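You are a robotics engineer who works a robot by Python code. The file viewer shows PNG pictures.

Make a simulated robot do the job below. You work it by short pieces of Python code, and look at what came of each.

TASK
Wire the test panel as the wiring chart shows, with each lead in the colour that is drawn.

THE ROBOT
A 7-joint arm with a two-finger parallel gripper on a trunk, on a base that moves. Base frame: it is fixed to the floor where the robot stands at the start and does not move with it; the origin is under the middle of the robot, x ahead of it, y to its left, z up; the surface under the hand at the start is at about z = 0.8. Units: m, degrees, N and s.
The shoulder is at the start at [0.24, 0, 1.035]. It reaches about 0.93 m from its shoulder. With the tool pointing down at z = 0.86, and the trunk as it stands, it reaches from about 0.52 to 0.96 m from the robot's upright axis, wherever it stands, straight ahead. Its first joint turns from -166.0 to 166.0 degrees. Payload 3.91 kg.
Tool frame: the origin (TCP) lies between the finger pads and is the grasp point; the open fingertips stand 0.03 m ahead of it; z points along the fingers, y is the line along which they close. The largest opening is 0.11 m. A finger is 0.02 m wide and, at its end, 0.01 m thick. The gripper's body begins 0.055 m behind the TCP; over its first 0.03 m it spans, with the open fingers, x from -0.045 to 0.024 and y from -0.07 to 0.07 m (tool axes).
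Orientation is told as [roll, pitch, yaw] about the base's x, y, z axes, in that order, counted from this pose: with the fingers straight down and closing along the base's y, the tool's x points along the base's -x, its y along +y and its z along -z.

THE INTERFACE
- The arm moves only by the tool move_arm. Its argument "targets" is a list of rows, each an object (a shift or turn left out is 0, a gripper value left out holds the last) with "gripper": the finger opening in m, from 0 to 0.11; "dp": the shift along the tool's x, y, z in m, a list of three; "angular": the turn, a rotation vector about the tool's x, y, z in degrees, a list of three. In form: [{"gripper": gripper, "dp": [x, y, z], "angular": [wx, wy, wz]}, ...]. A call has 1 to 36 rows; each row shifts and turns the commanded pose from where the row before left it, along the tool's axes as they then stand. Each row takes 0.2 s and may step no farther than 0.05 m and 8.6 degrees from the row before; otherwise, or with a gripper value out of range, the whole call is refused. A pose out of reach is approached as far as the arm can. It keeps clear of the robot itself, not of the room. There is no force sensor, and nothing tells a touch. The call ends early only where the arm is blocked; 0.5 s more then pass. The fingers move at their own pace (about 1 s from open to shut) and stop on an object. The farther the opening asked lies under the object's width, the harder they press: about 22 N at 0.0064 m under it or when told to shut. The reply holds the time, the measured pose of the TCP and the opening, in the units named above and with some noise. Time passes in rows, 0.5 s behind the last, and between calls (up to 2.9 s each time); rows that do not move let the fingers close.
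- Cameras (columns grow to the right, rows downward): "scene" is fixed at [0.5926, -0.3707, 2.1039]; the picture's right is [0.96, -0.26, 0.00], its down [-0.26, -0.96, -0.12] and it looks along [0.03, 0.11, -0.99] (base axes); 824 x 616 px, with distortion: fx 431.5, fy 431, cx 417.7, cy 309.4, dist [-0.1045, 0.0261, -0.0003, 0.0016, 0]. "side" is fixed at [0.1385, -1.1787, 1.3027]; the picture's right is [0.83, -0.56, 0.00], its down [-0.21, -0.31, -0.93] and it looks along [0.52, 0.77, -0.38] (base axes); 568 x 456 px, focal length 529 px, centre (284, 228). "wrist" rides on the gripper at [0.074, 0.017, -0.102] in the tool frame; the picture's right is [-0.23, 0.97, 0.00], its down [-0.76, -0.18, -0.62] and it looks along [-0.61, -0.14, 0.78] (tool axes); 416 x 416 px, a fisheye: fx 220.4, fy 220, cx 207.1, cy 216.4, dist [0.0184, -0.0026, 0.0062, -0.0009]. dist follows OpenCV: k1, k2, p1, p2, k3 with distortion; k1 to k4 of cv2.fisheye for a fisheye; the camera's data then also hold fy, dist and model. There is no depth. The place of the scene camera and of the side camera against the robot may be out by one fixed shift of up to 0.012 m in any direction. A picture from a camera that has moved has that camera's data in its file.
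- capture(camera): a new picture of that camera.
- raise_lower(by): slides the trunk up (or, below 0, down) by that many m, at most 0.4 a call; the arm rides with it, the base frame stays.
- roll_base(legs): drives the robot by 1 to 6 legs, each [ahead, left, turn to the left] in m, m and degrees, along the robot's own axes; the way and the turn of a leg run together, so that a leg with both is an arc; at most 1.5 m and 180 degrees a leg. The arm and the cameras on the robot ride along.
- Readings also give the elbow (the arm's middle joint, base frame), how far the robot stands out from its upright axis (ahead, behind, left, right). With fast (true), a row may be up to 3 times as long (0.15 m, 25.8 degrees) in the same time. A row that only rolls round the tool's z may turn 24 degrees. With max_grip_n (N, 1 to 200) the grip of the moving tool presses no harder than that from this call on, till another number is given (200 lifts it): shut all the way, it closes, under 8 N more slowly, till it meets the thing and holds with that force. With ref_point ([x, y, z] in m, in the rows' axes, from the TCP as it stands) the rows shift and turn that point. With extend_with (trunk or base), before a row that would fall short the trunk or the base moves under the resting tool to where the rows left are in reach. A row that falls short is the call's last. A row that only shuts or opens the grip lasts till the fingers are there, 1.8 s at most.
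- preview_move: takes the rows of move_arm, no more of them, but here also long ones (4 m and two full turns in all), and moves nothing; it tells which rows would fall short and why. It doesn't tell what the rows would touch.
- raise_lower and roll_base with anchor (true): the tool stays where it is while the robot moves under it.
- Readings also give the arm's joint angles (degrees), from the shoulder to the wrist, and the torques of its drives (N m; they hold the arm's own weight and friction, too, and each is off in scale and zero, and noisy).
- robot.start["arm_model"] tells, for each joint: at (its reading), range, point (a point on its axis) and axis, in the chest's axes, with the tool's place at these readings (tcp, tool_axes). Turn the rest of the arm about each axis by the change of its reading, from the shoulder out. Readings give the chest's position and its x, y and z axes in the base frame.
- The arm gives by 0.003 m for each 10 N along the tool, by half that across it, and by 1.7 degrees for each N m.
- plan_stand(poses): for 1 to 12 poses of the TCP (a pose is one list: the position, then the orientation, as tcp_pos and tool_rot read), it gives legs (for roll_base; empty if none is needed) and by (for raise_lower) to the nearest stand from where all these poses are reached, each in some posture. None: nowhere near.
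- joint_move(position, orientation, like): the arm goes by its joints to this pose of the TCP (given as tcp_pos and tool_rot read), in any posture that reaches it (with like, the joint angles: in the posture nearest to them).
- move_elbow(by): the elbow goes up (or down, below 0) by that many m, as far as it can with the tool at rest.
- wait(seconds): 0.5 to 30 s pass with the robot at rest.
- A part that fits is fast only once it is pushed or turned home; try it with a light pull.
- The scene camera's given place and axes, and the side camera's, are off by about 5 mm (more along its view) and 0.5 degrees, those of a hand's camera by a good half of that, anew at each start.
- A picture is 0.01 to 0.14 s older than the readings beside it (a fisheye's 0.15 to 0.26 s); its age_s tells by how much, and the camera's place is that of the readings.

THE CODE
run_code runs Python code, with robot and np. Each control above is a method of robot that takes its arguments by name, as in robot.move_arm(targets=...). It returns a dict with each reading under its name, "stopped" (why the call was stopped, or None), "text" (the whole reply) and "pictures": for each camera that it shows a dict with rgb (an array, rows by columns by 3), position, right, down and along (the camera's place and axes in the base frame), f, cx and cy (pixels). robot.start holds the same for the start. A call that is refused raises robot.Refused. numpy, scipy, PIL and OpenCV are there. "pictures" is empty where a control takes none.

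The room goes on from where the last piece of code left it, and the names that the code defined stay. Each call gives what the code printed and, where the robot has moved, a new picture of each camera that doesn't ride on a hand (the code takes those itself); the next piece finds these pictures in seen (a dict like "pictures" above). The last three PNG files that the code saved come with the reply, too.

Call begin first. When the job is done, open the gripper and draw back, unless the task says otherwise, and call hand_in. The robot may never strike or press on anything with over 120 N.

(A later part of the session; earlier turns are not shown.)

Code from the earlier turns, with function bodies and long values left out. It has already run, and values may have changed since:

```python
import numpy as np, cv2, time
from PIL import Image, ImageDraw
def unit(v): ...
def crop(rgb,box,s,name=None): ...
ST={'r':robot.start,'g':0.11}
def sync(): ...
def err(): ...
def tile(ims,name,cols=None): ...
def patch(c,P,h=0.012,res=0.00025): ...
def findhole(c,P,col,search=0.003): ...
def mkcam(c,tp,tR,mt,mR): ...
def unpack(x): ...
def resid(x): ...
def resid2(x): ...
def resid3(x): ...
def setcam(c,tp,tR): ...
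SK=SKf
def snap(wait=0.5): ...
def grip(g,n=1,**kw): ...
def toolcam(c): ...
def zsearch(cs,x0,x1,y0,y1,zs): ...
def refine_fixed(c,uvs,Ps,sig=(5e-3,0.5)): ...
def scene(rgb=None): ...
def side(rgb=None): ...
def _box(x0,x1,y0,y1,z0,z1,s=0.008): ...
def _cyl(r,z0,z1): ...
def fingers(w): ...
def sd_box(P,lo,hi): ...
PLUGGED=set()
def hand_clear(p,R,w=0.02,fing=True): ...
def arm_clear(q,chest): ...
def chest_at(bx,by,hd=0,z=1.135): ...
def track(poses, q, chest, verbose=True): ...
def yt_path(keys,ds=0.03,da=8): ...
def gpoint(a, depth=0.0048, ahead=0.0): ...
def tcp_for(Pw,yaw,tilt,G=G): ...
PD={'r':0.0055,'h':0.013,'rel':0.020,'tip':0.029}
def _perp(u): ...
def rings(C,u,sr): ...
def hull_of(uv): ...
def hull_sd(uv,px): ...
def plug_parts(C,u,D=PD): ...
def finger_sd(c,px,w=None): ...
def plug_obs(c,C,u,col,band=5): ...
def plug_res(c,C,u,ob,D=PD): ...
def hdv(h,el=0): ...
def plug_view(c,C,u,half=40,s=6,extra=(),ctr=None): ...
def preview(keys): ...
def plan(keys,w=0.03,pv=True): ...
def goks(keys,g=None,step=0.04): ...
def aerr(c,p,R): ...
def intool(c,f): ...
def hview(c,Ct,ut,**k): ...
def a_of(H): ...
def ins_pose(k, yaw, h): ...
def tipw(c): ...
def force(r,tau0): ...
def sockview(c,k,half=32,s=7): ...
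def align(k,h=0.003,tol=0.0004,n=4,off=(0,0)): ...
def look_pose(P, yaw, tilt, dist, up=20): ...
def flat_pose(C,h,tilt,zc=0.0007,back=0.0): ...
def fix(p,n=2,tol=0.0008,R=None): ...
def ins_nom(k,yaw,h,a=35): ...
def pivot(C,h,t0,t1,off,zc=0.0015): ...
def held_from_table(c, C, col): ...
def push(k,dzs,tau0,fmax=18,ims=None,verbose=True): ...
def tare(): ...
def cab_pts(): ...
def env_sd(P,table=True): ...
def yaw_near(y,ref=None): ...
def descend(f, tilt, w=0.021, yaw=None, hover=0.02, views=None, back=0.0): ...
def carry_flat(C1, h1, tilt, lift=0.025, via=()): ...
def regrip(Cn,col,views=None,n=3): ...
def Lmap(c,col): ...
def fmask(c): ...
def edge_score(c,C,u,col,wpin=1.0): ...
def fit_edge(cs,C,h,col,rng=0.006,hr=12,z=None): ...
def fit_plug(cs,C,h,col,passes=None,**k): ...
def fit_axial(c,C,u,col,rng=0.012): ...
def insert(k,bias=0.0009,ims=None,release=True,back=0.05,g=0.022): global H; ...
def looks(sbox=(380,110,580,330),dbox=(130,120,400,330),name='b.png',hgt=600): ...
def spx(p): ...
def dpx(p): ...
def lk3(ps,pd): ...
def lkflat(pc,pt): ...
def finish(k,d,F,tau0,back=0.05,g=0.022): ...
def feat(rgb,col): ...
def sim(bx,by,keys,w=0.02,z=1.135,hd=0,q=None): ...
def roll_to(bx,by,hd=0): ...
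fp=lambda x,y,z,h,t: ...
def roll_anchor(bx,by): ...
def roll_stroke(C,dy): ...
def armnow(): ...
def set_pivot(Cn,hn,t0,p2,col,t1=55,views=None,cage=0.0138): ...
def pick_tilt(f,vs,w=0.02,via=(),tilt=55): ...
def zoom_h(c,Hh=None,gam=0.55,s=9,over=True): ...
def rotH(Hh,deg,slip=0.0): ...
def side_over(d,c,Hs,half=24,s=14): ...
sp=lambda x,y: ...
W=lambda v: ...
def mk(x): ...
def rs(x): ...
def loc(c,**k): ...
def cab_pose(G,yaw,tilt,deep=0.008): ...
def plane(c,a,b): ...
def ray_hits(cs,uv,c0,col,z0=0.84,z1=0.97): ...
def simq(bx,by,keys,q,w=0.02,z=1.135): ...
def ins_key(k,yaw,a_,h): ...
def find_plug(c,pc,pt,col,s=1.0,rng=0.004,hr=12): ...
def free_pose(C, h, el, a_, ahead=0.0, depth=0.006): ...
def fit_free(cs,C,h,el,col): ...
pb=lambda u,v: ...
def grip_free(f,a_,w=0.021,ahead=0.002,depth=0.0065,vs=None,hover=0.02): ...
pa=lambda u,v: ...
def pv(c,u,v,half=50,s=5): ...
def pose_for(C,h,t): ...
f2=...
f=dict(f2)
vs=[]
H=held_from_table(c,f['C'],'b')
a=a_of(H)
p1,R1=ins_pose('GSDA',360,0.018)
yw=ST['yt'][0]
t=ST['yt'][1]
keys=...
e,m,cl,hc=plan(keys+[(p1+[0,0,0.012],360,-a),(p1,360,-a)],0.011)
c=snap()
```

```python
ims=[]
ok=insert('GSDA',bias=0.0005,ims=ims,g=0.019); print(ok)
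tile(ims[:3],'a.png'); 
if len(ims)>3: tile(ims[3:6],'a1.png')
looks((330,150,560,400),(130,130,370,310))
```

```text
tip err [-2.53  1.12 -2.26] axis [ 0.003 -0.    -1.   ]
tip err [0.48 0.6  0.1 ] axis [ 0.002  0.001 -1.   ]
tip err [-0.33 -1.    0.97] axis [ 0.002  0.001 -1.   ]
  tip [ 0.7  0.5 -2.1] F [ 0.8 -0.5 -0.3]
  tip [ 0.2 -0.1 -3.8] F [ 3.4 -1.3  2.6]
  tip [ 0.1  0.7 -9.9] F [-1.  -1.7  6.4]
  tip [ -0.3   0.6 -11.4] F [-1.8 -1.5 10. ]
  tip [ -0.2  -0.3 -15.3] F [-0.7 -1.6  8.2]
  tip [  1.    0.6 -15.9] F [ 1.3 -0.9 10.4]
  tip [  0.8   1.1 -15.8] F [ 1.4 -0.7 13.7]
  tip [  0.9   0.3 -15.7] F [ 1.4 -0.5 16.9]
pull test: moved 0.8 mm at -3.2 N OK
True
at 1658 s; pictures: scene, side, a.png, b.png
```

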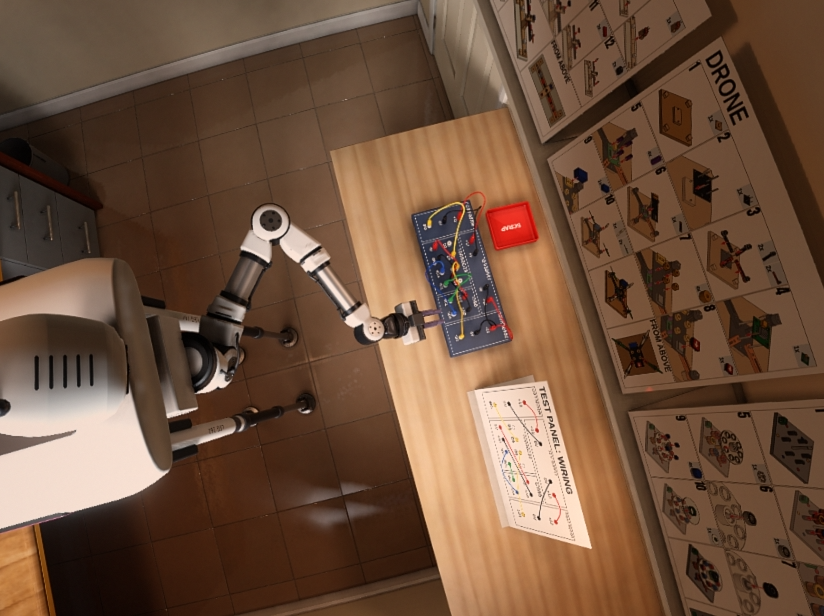

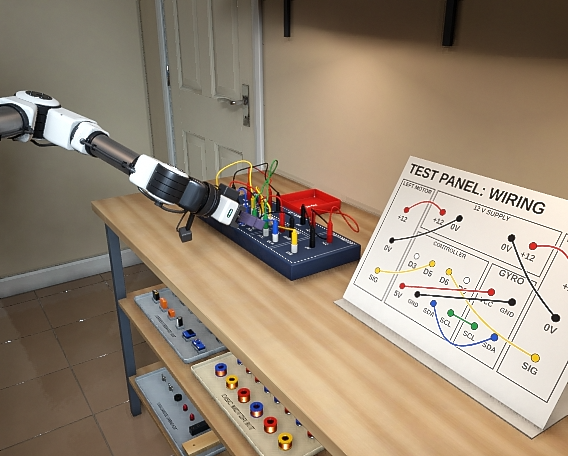

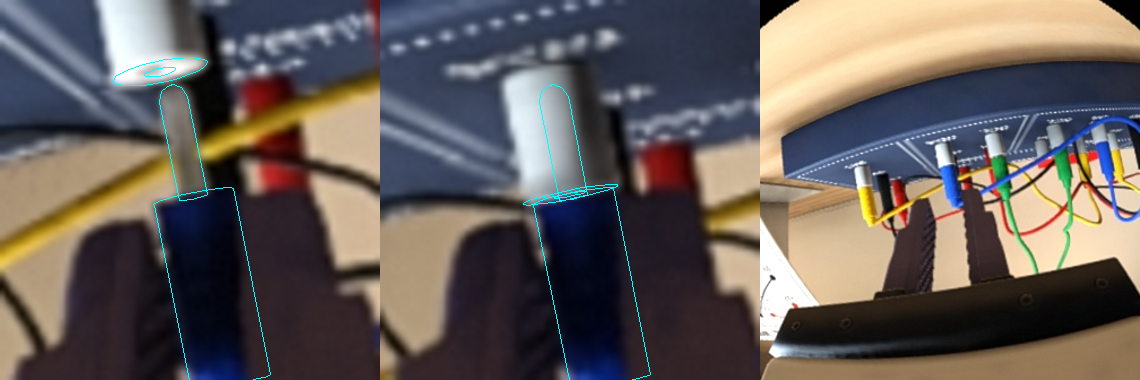

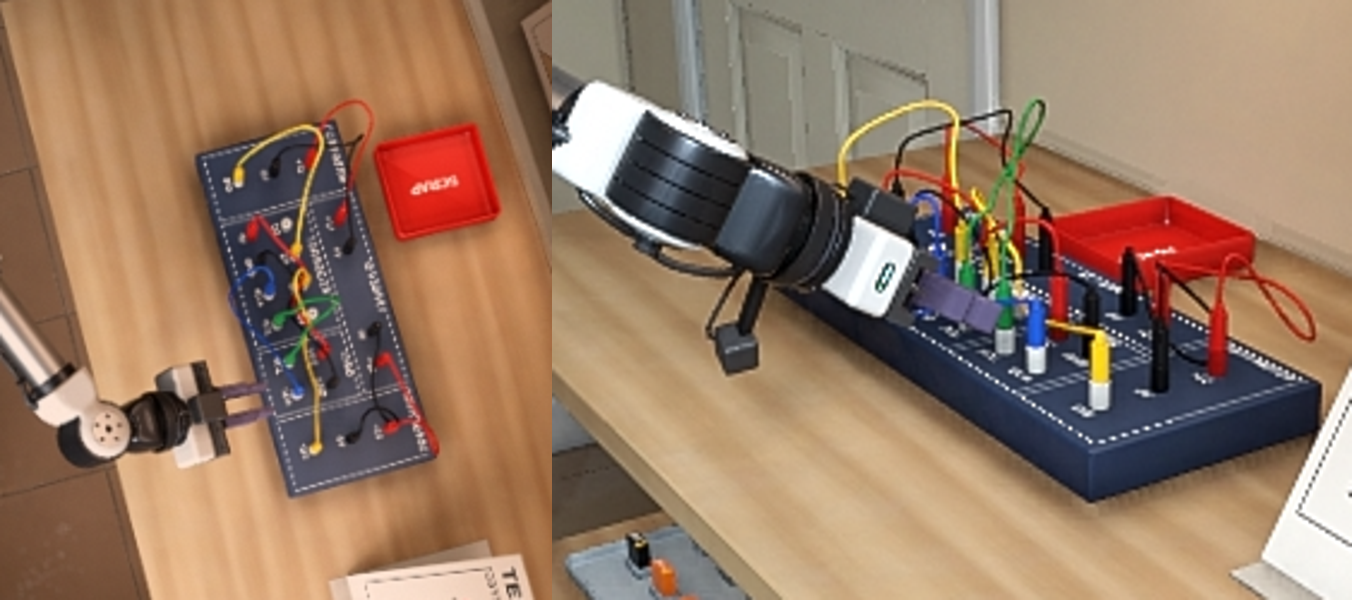

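```python
print(PLUGGED)
import cv2
def rect(c,target,fov=70,W=1100,Hh=600):
    # upright pinhole view made from the fisheye picture
    pos=np.array(c['position']); z=unit(np.array(target)-pos); x=unit(np.cross(z,[0,0,1.])); y=np.cross(z,x); fl=W/2/np.tan(np.radians(fov/2))
    uu,vv=np.meshgrid(np.arange(W)-W/2,np.arange(Hh)-Hh/2); D=(uu[...,None]*x+vv[...,None]*y)/fl+z
    Rc=np.array([c['right'],c['down'],c['along']]); d=D@Rc.T
    r=np.hypot(d[...,0],d[...,1]); th=np.arctan2(r,d[...,2]); k=[0.0184,-0.0026,0.0062,-0.0009]
    td=th*(1+k[0]*th**2+k[1]*th**4+k[2]*th**6+k[3]*th**8)
    mx=207.1+220.4*td*d[...,0]/np.maximum(r,1e-9); my=216.4+220*td*d[...,1]/np.maximum(r,1e-9)
    return Image.fromarray(cv2.remap(c['rgb'],mx.astype(np.float32),my.astype(np.float32),cv2.INTER_CUBIC))
print([k for k in c.keys()])
keys=[(np.array([0.625,-0.27,0.925]),360,-58),(np.array([0.635,-0.28,0.965]),360,-55)]
e,m,cl,hc=plan(keys,0.06); assert e<0.002
goks(keys[:1],step=0.015); goks(keys[1:],g=0.09,step=0.02); cA=snap()
rect(cA,[0.76,-0.27,0.87],fov=80).save('a.png')
```

```text
{'GSDA', 'L12', 'S12L', 'C5V', 'L0', 'GSCL', 'S0L', 'S0R', 'CSDA', 'RSIG', 'LSIG', 'CGND', 'GGND', 'R12', 'CSCL', 'R0', 'D5', 'D6', 'S12R', 'VCC'}
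['position', 'right', 'down', 'along', 'f', 'cx', 'cy', 'fy', 'dist', 'model', 'age_s', 'rgb', 'tp', 'tR', 'cp', 'cR', 'q', 'w', 'chest', 'pos0', 'R0', 'id', 'tR2', 'tp2', 'tpa', 'tRa', 'P', 'R']
ik 0.0 (np.float64(12.9), 4) (0.166, 'table') {'body': (0.126, 'table'), 'neck': (0.137, 'table'), 'cam': (0.086, 'table'), 'fing': (0.054, 'posts')}
every row is in reach
at 1661 s; pictures: scene, side, a.png
```

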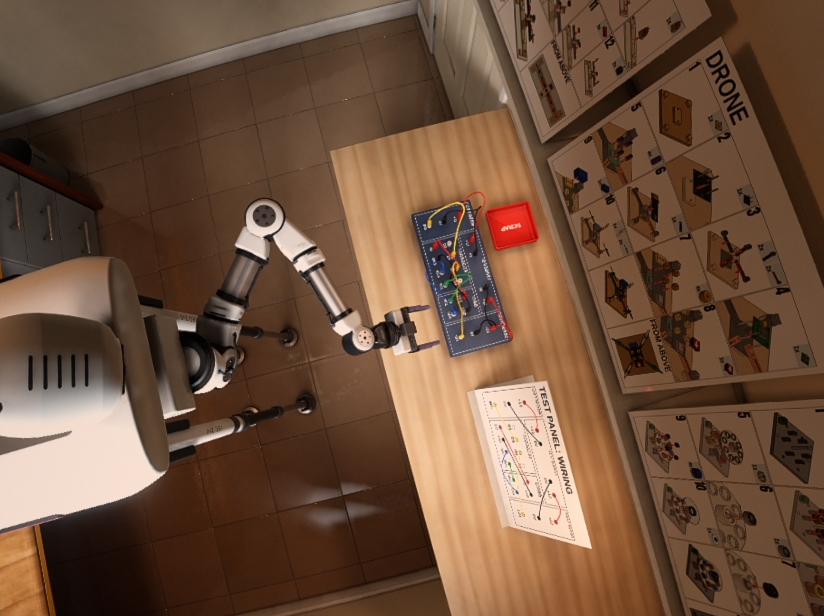

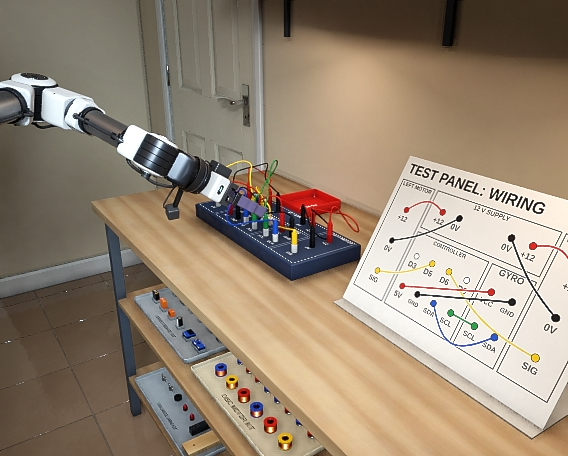

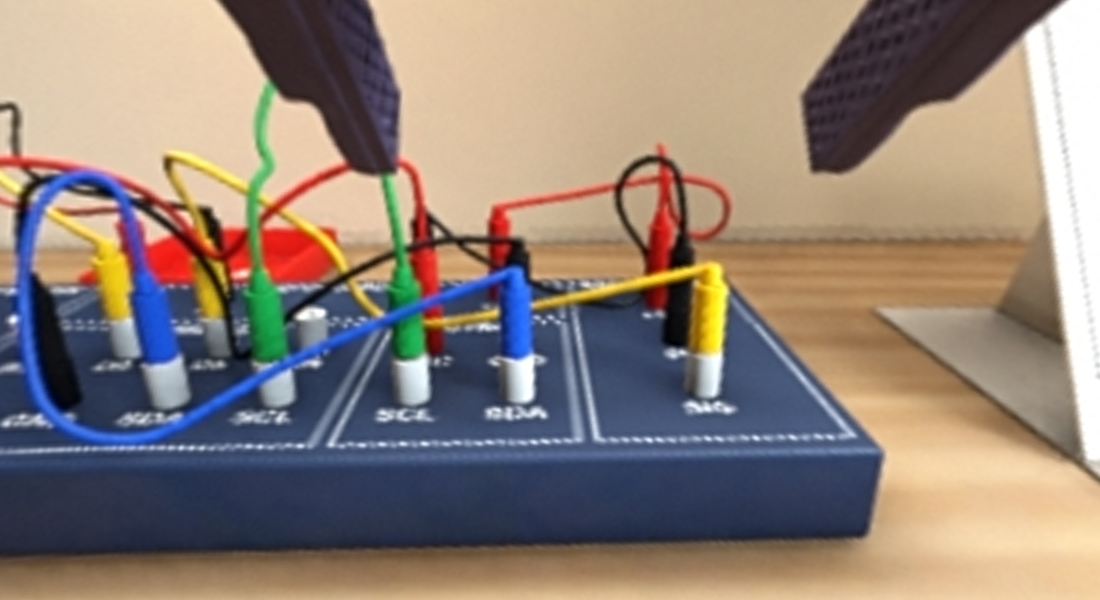

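```python
V=[]
for y,yw in ((-0.19,360),(-0.10,360),(-0.01,360)):
    keys=[(np.array([0.65,y,0.995]),yw,-52)]
    e,m,cl,hc=plan(keys,0.09,pv=False); assert e<0.002 and min(v[0] for v in hc.values())>0.02
    goks(keys,g=0.09,step=0.025); V.append(snap())
for i,(c_,y) in enumerate(zip(V,(-0.22,-0.10,-0.03))):
    rect(c_,[0.77,y,0.875],fov=80).save(['a.png','a1.png','b.png'][i])
```

```text
ik 0.0 (np.float64(14.6), 4) (0.233, 'table') {'body': (0.166, 'cable'), 'neck': (0.2, 'table'), 'cam': (0.152, 'table'), 'fing': (0.085, 'cable')}
ik 0.0 (np.float64(18.7), 4) (0.261, 'table') {'body': (0.166, 'cable'), 'neck': (0.22, 'cable'), 'cam': (0.181, 'table'), 'fing': (0.087, 'cable')}
ik 0.0 (np.float64(23.6), 4) (0.261, 'table') {'body': (0.169, 'cable'), 'neck': (0.227, 'cable'), 'cam': (0.181, 'table'), 'fing': (0.087, 'cable')}
at 1666 s; pictures: scene, side, a.png, a1.png, b.png
```

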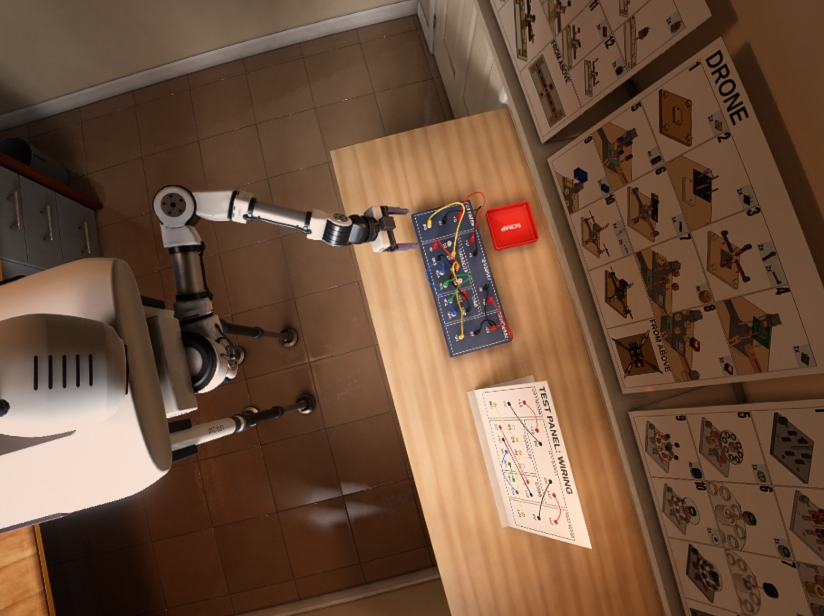

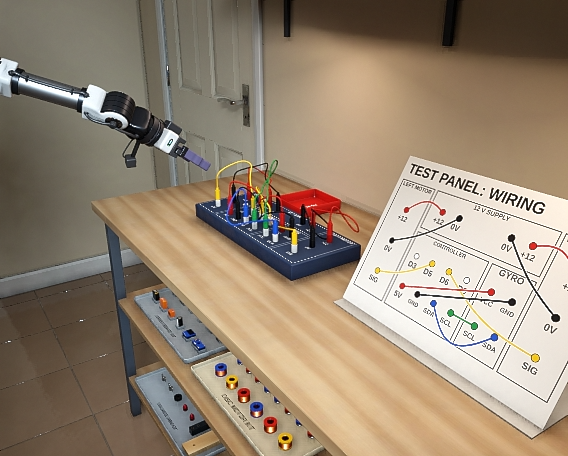

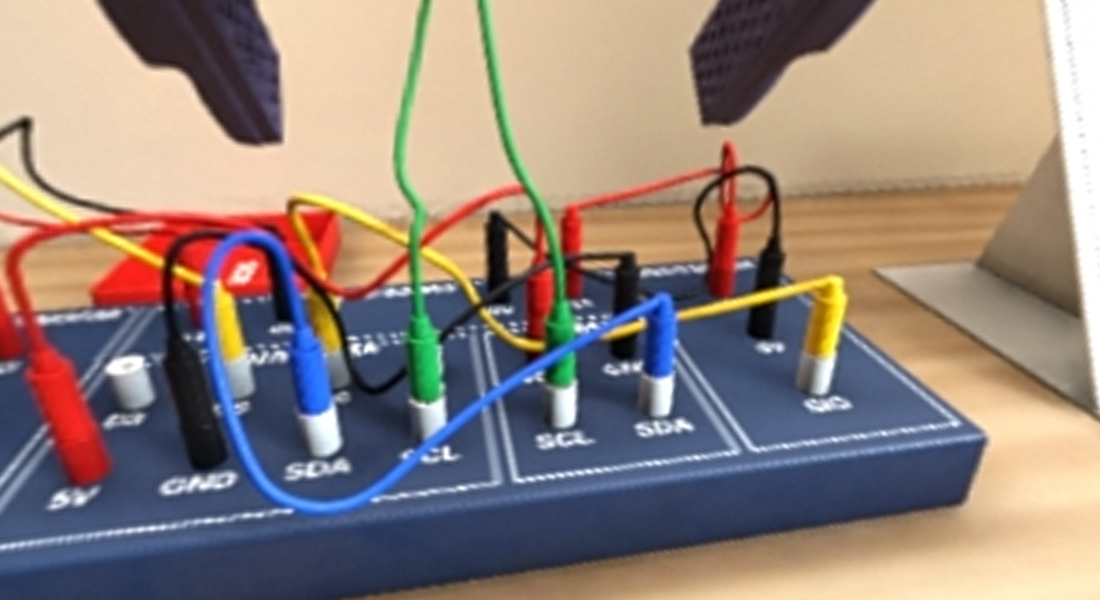

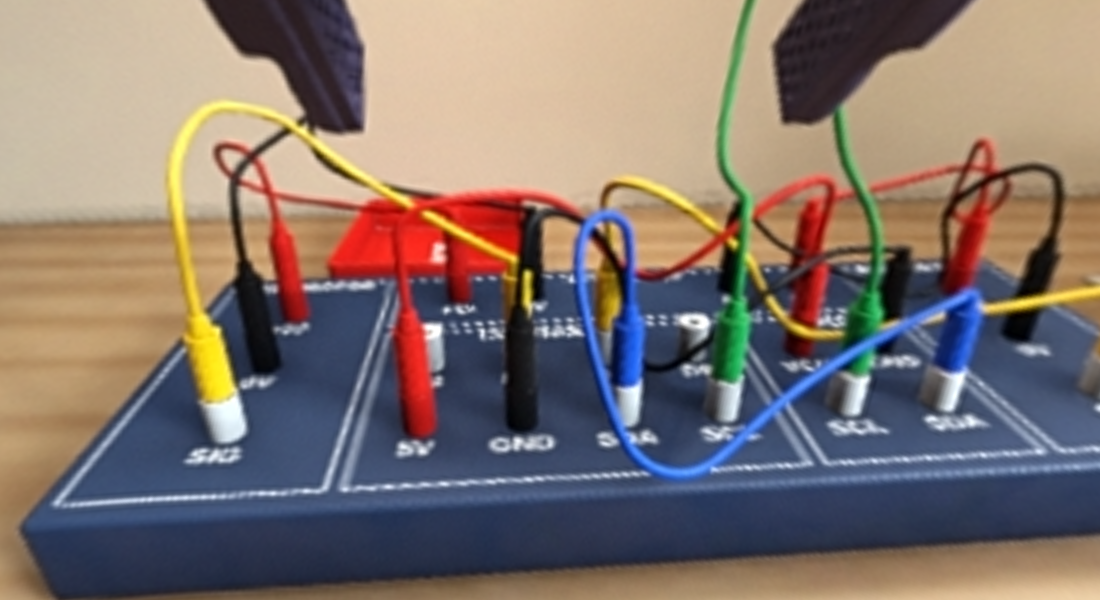

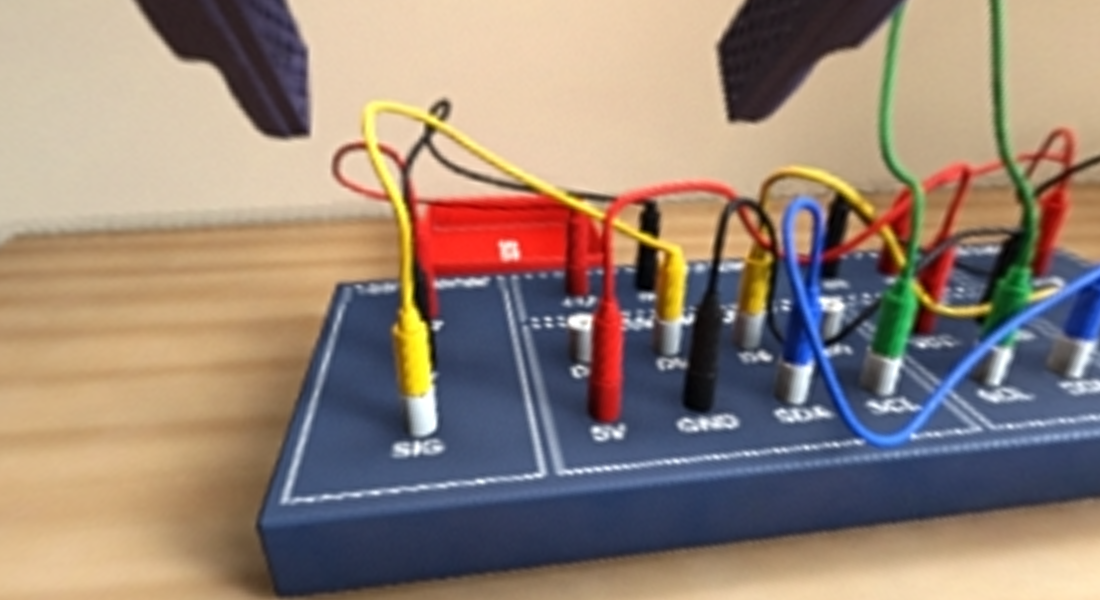

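```python
keys=[(np.array([0.56,-0.02,1.06]),360,-35),(np.array([0.48,-0.02,1.10]),360,-20)]
e,m,cl,hc=plan(keys,0.11); assert e<0.003
goks(keys,g=0.11,step=0.03); r=robot.wait(seconds=3); print(r['text'][:400])
def avg(cam,n=5): return np.mean([robot.capture(camera=cam)['pictures'][cam]['rgb'].astype(float) for i in range(n)],0).astype(np.uint8)
S_=avg('scene'); D_=avg('side')
def rot_crop(im,ctr,ang,w,h,k):
    M=cv2.getRotationMatrix2D(ctr,ang,k); M[:,2]+=np.array([w/2,h/2])-np.array(ctr)
    return Image.fromarray(cv2.warpAffine(im,M,(w,h),flags=cv2.INTER_LANCZOS4))
A=rot_crop(S_,(462,277),74.5,1200,620,6.5); B=rot_crop(S_,(527,462),74.5,1200,620,6.5)
o=Image.new('RGB',(1200,1240)); o.paste(A,(0,0)); o.paste(B,(0,620)); o.save('a.png')
crop(D_,(180,140,568,420),3.4).save('b.png')
```

```text
ik 0.0 (np.float64(22.3), 4) (0.289, 'table') {'body': (0.199, 'cable'), 'neck': (0.252, 'table'), 'cam': (0.206, 'table'), 'fing': (0.119, 'cable')}
every row is in reach
clock: 1671.2
tcp_pos: [0.4799, -0.02, 1.0976]
tool_rot: [-0.1, -20.1, 0.3]
width: 0.1098
joint angles: [-104.0, 108.7, 73.6, 124.9, -106.7, -73.6, -24.1]
joint torques: [0.16, 13.05, -8.74, -3.66, 0.11, 0.34, 0.04]
elbow: [0.0659, 0.0931, 1.2628]
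trunk travel left (down, up): [-0.653, 0.029]
robot x, y, heading: [-0.1203, -0.2513, 1.5]
stands out: [0.625, 0.34, 0.411, 0.34]
chest position: [0.020
at 1671 s; pictures: scene, side, a.png, b.png
```

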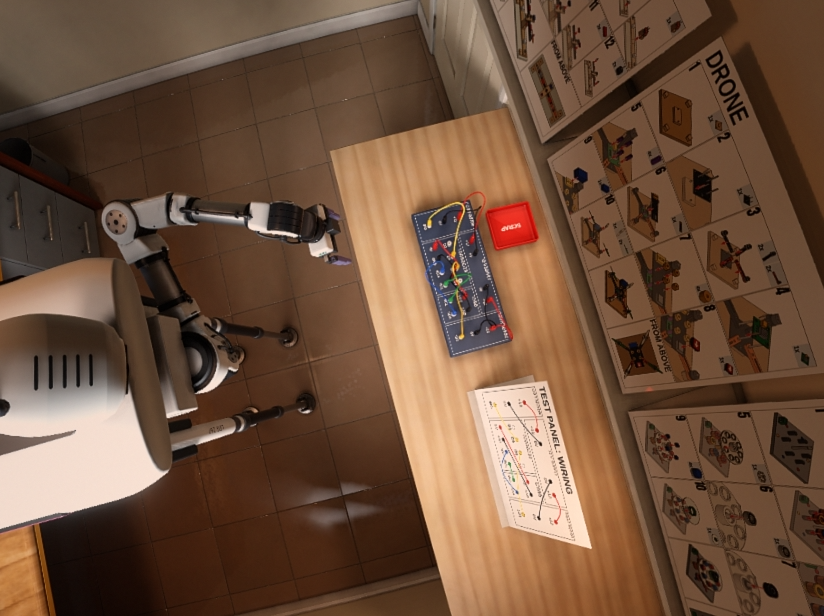

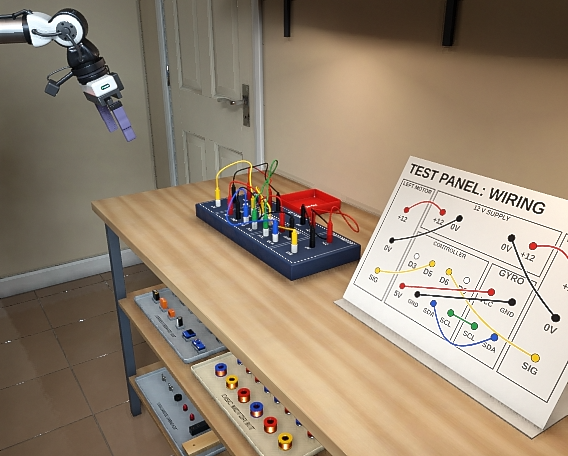

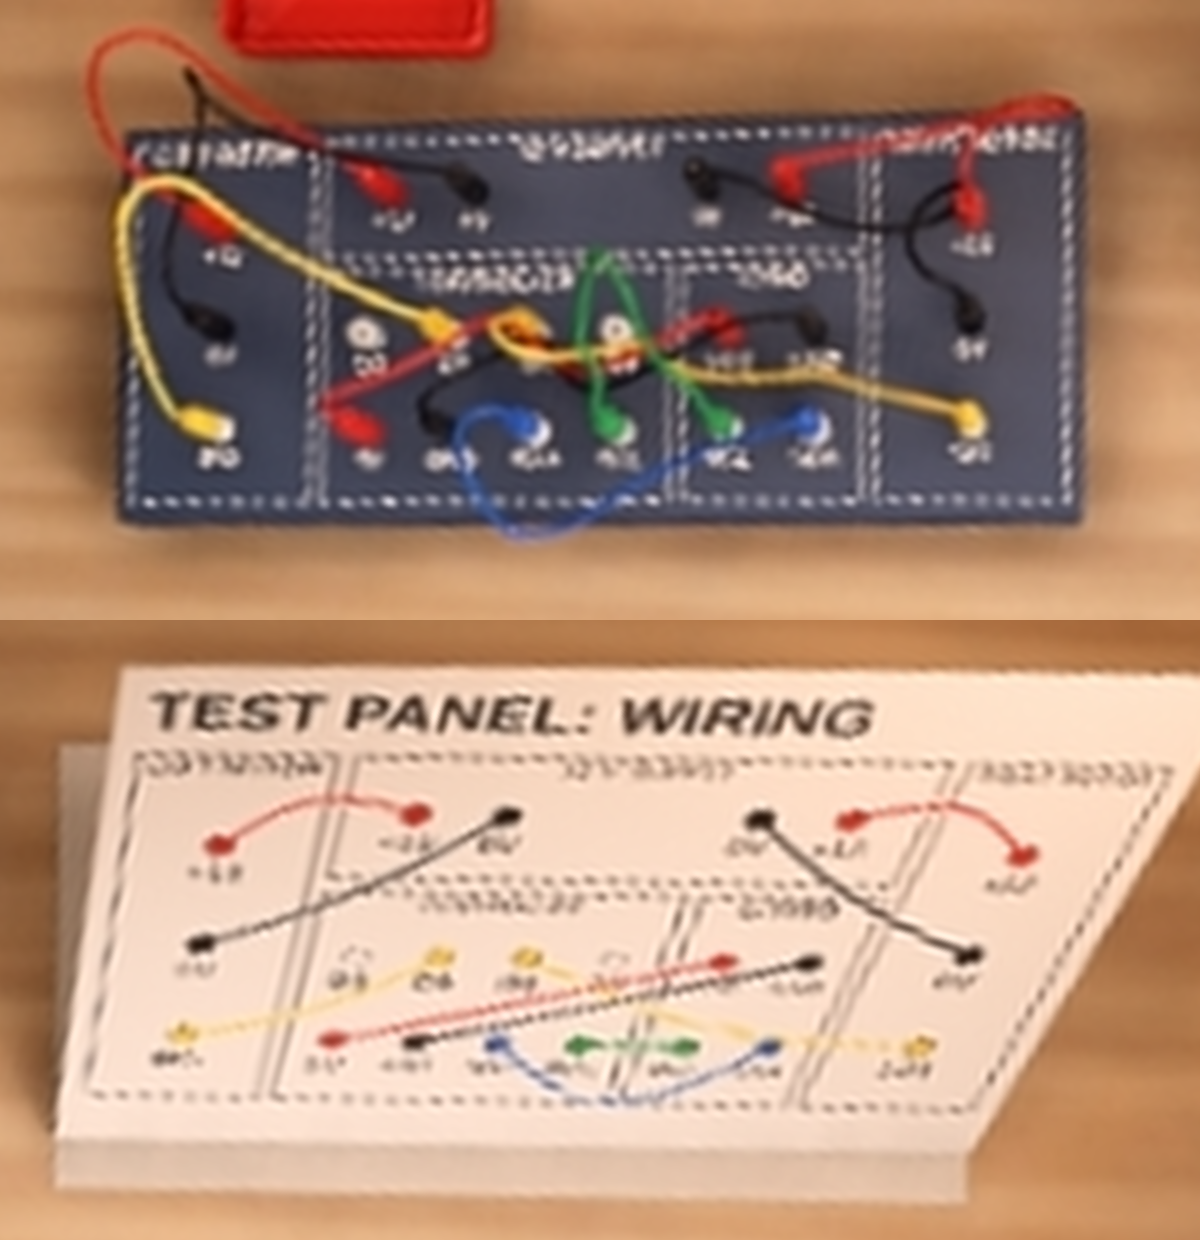

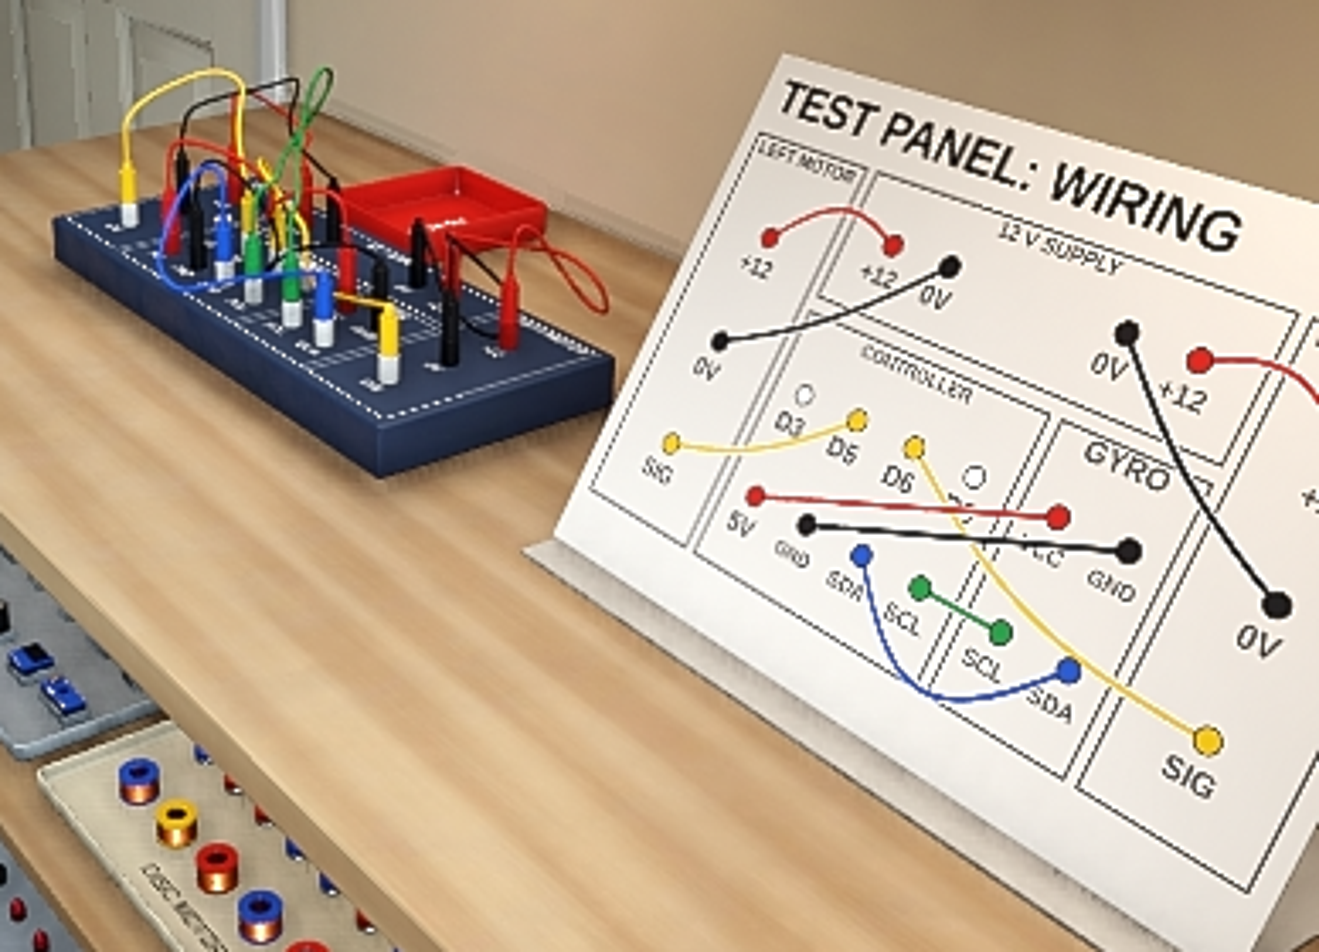

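Request:
hand_in()

```text
Handed in.
```

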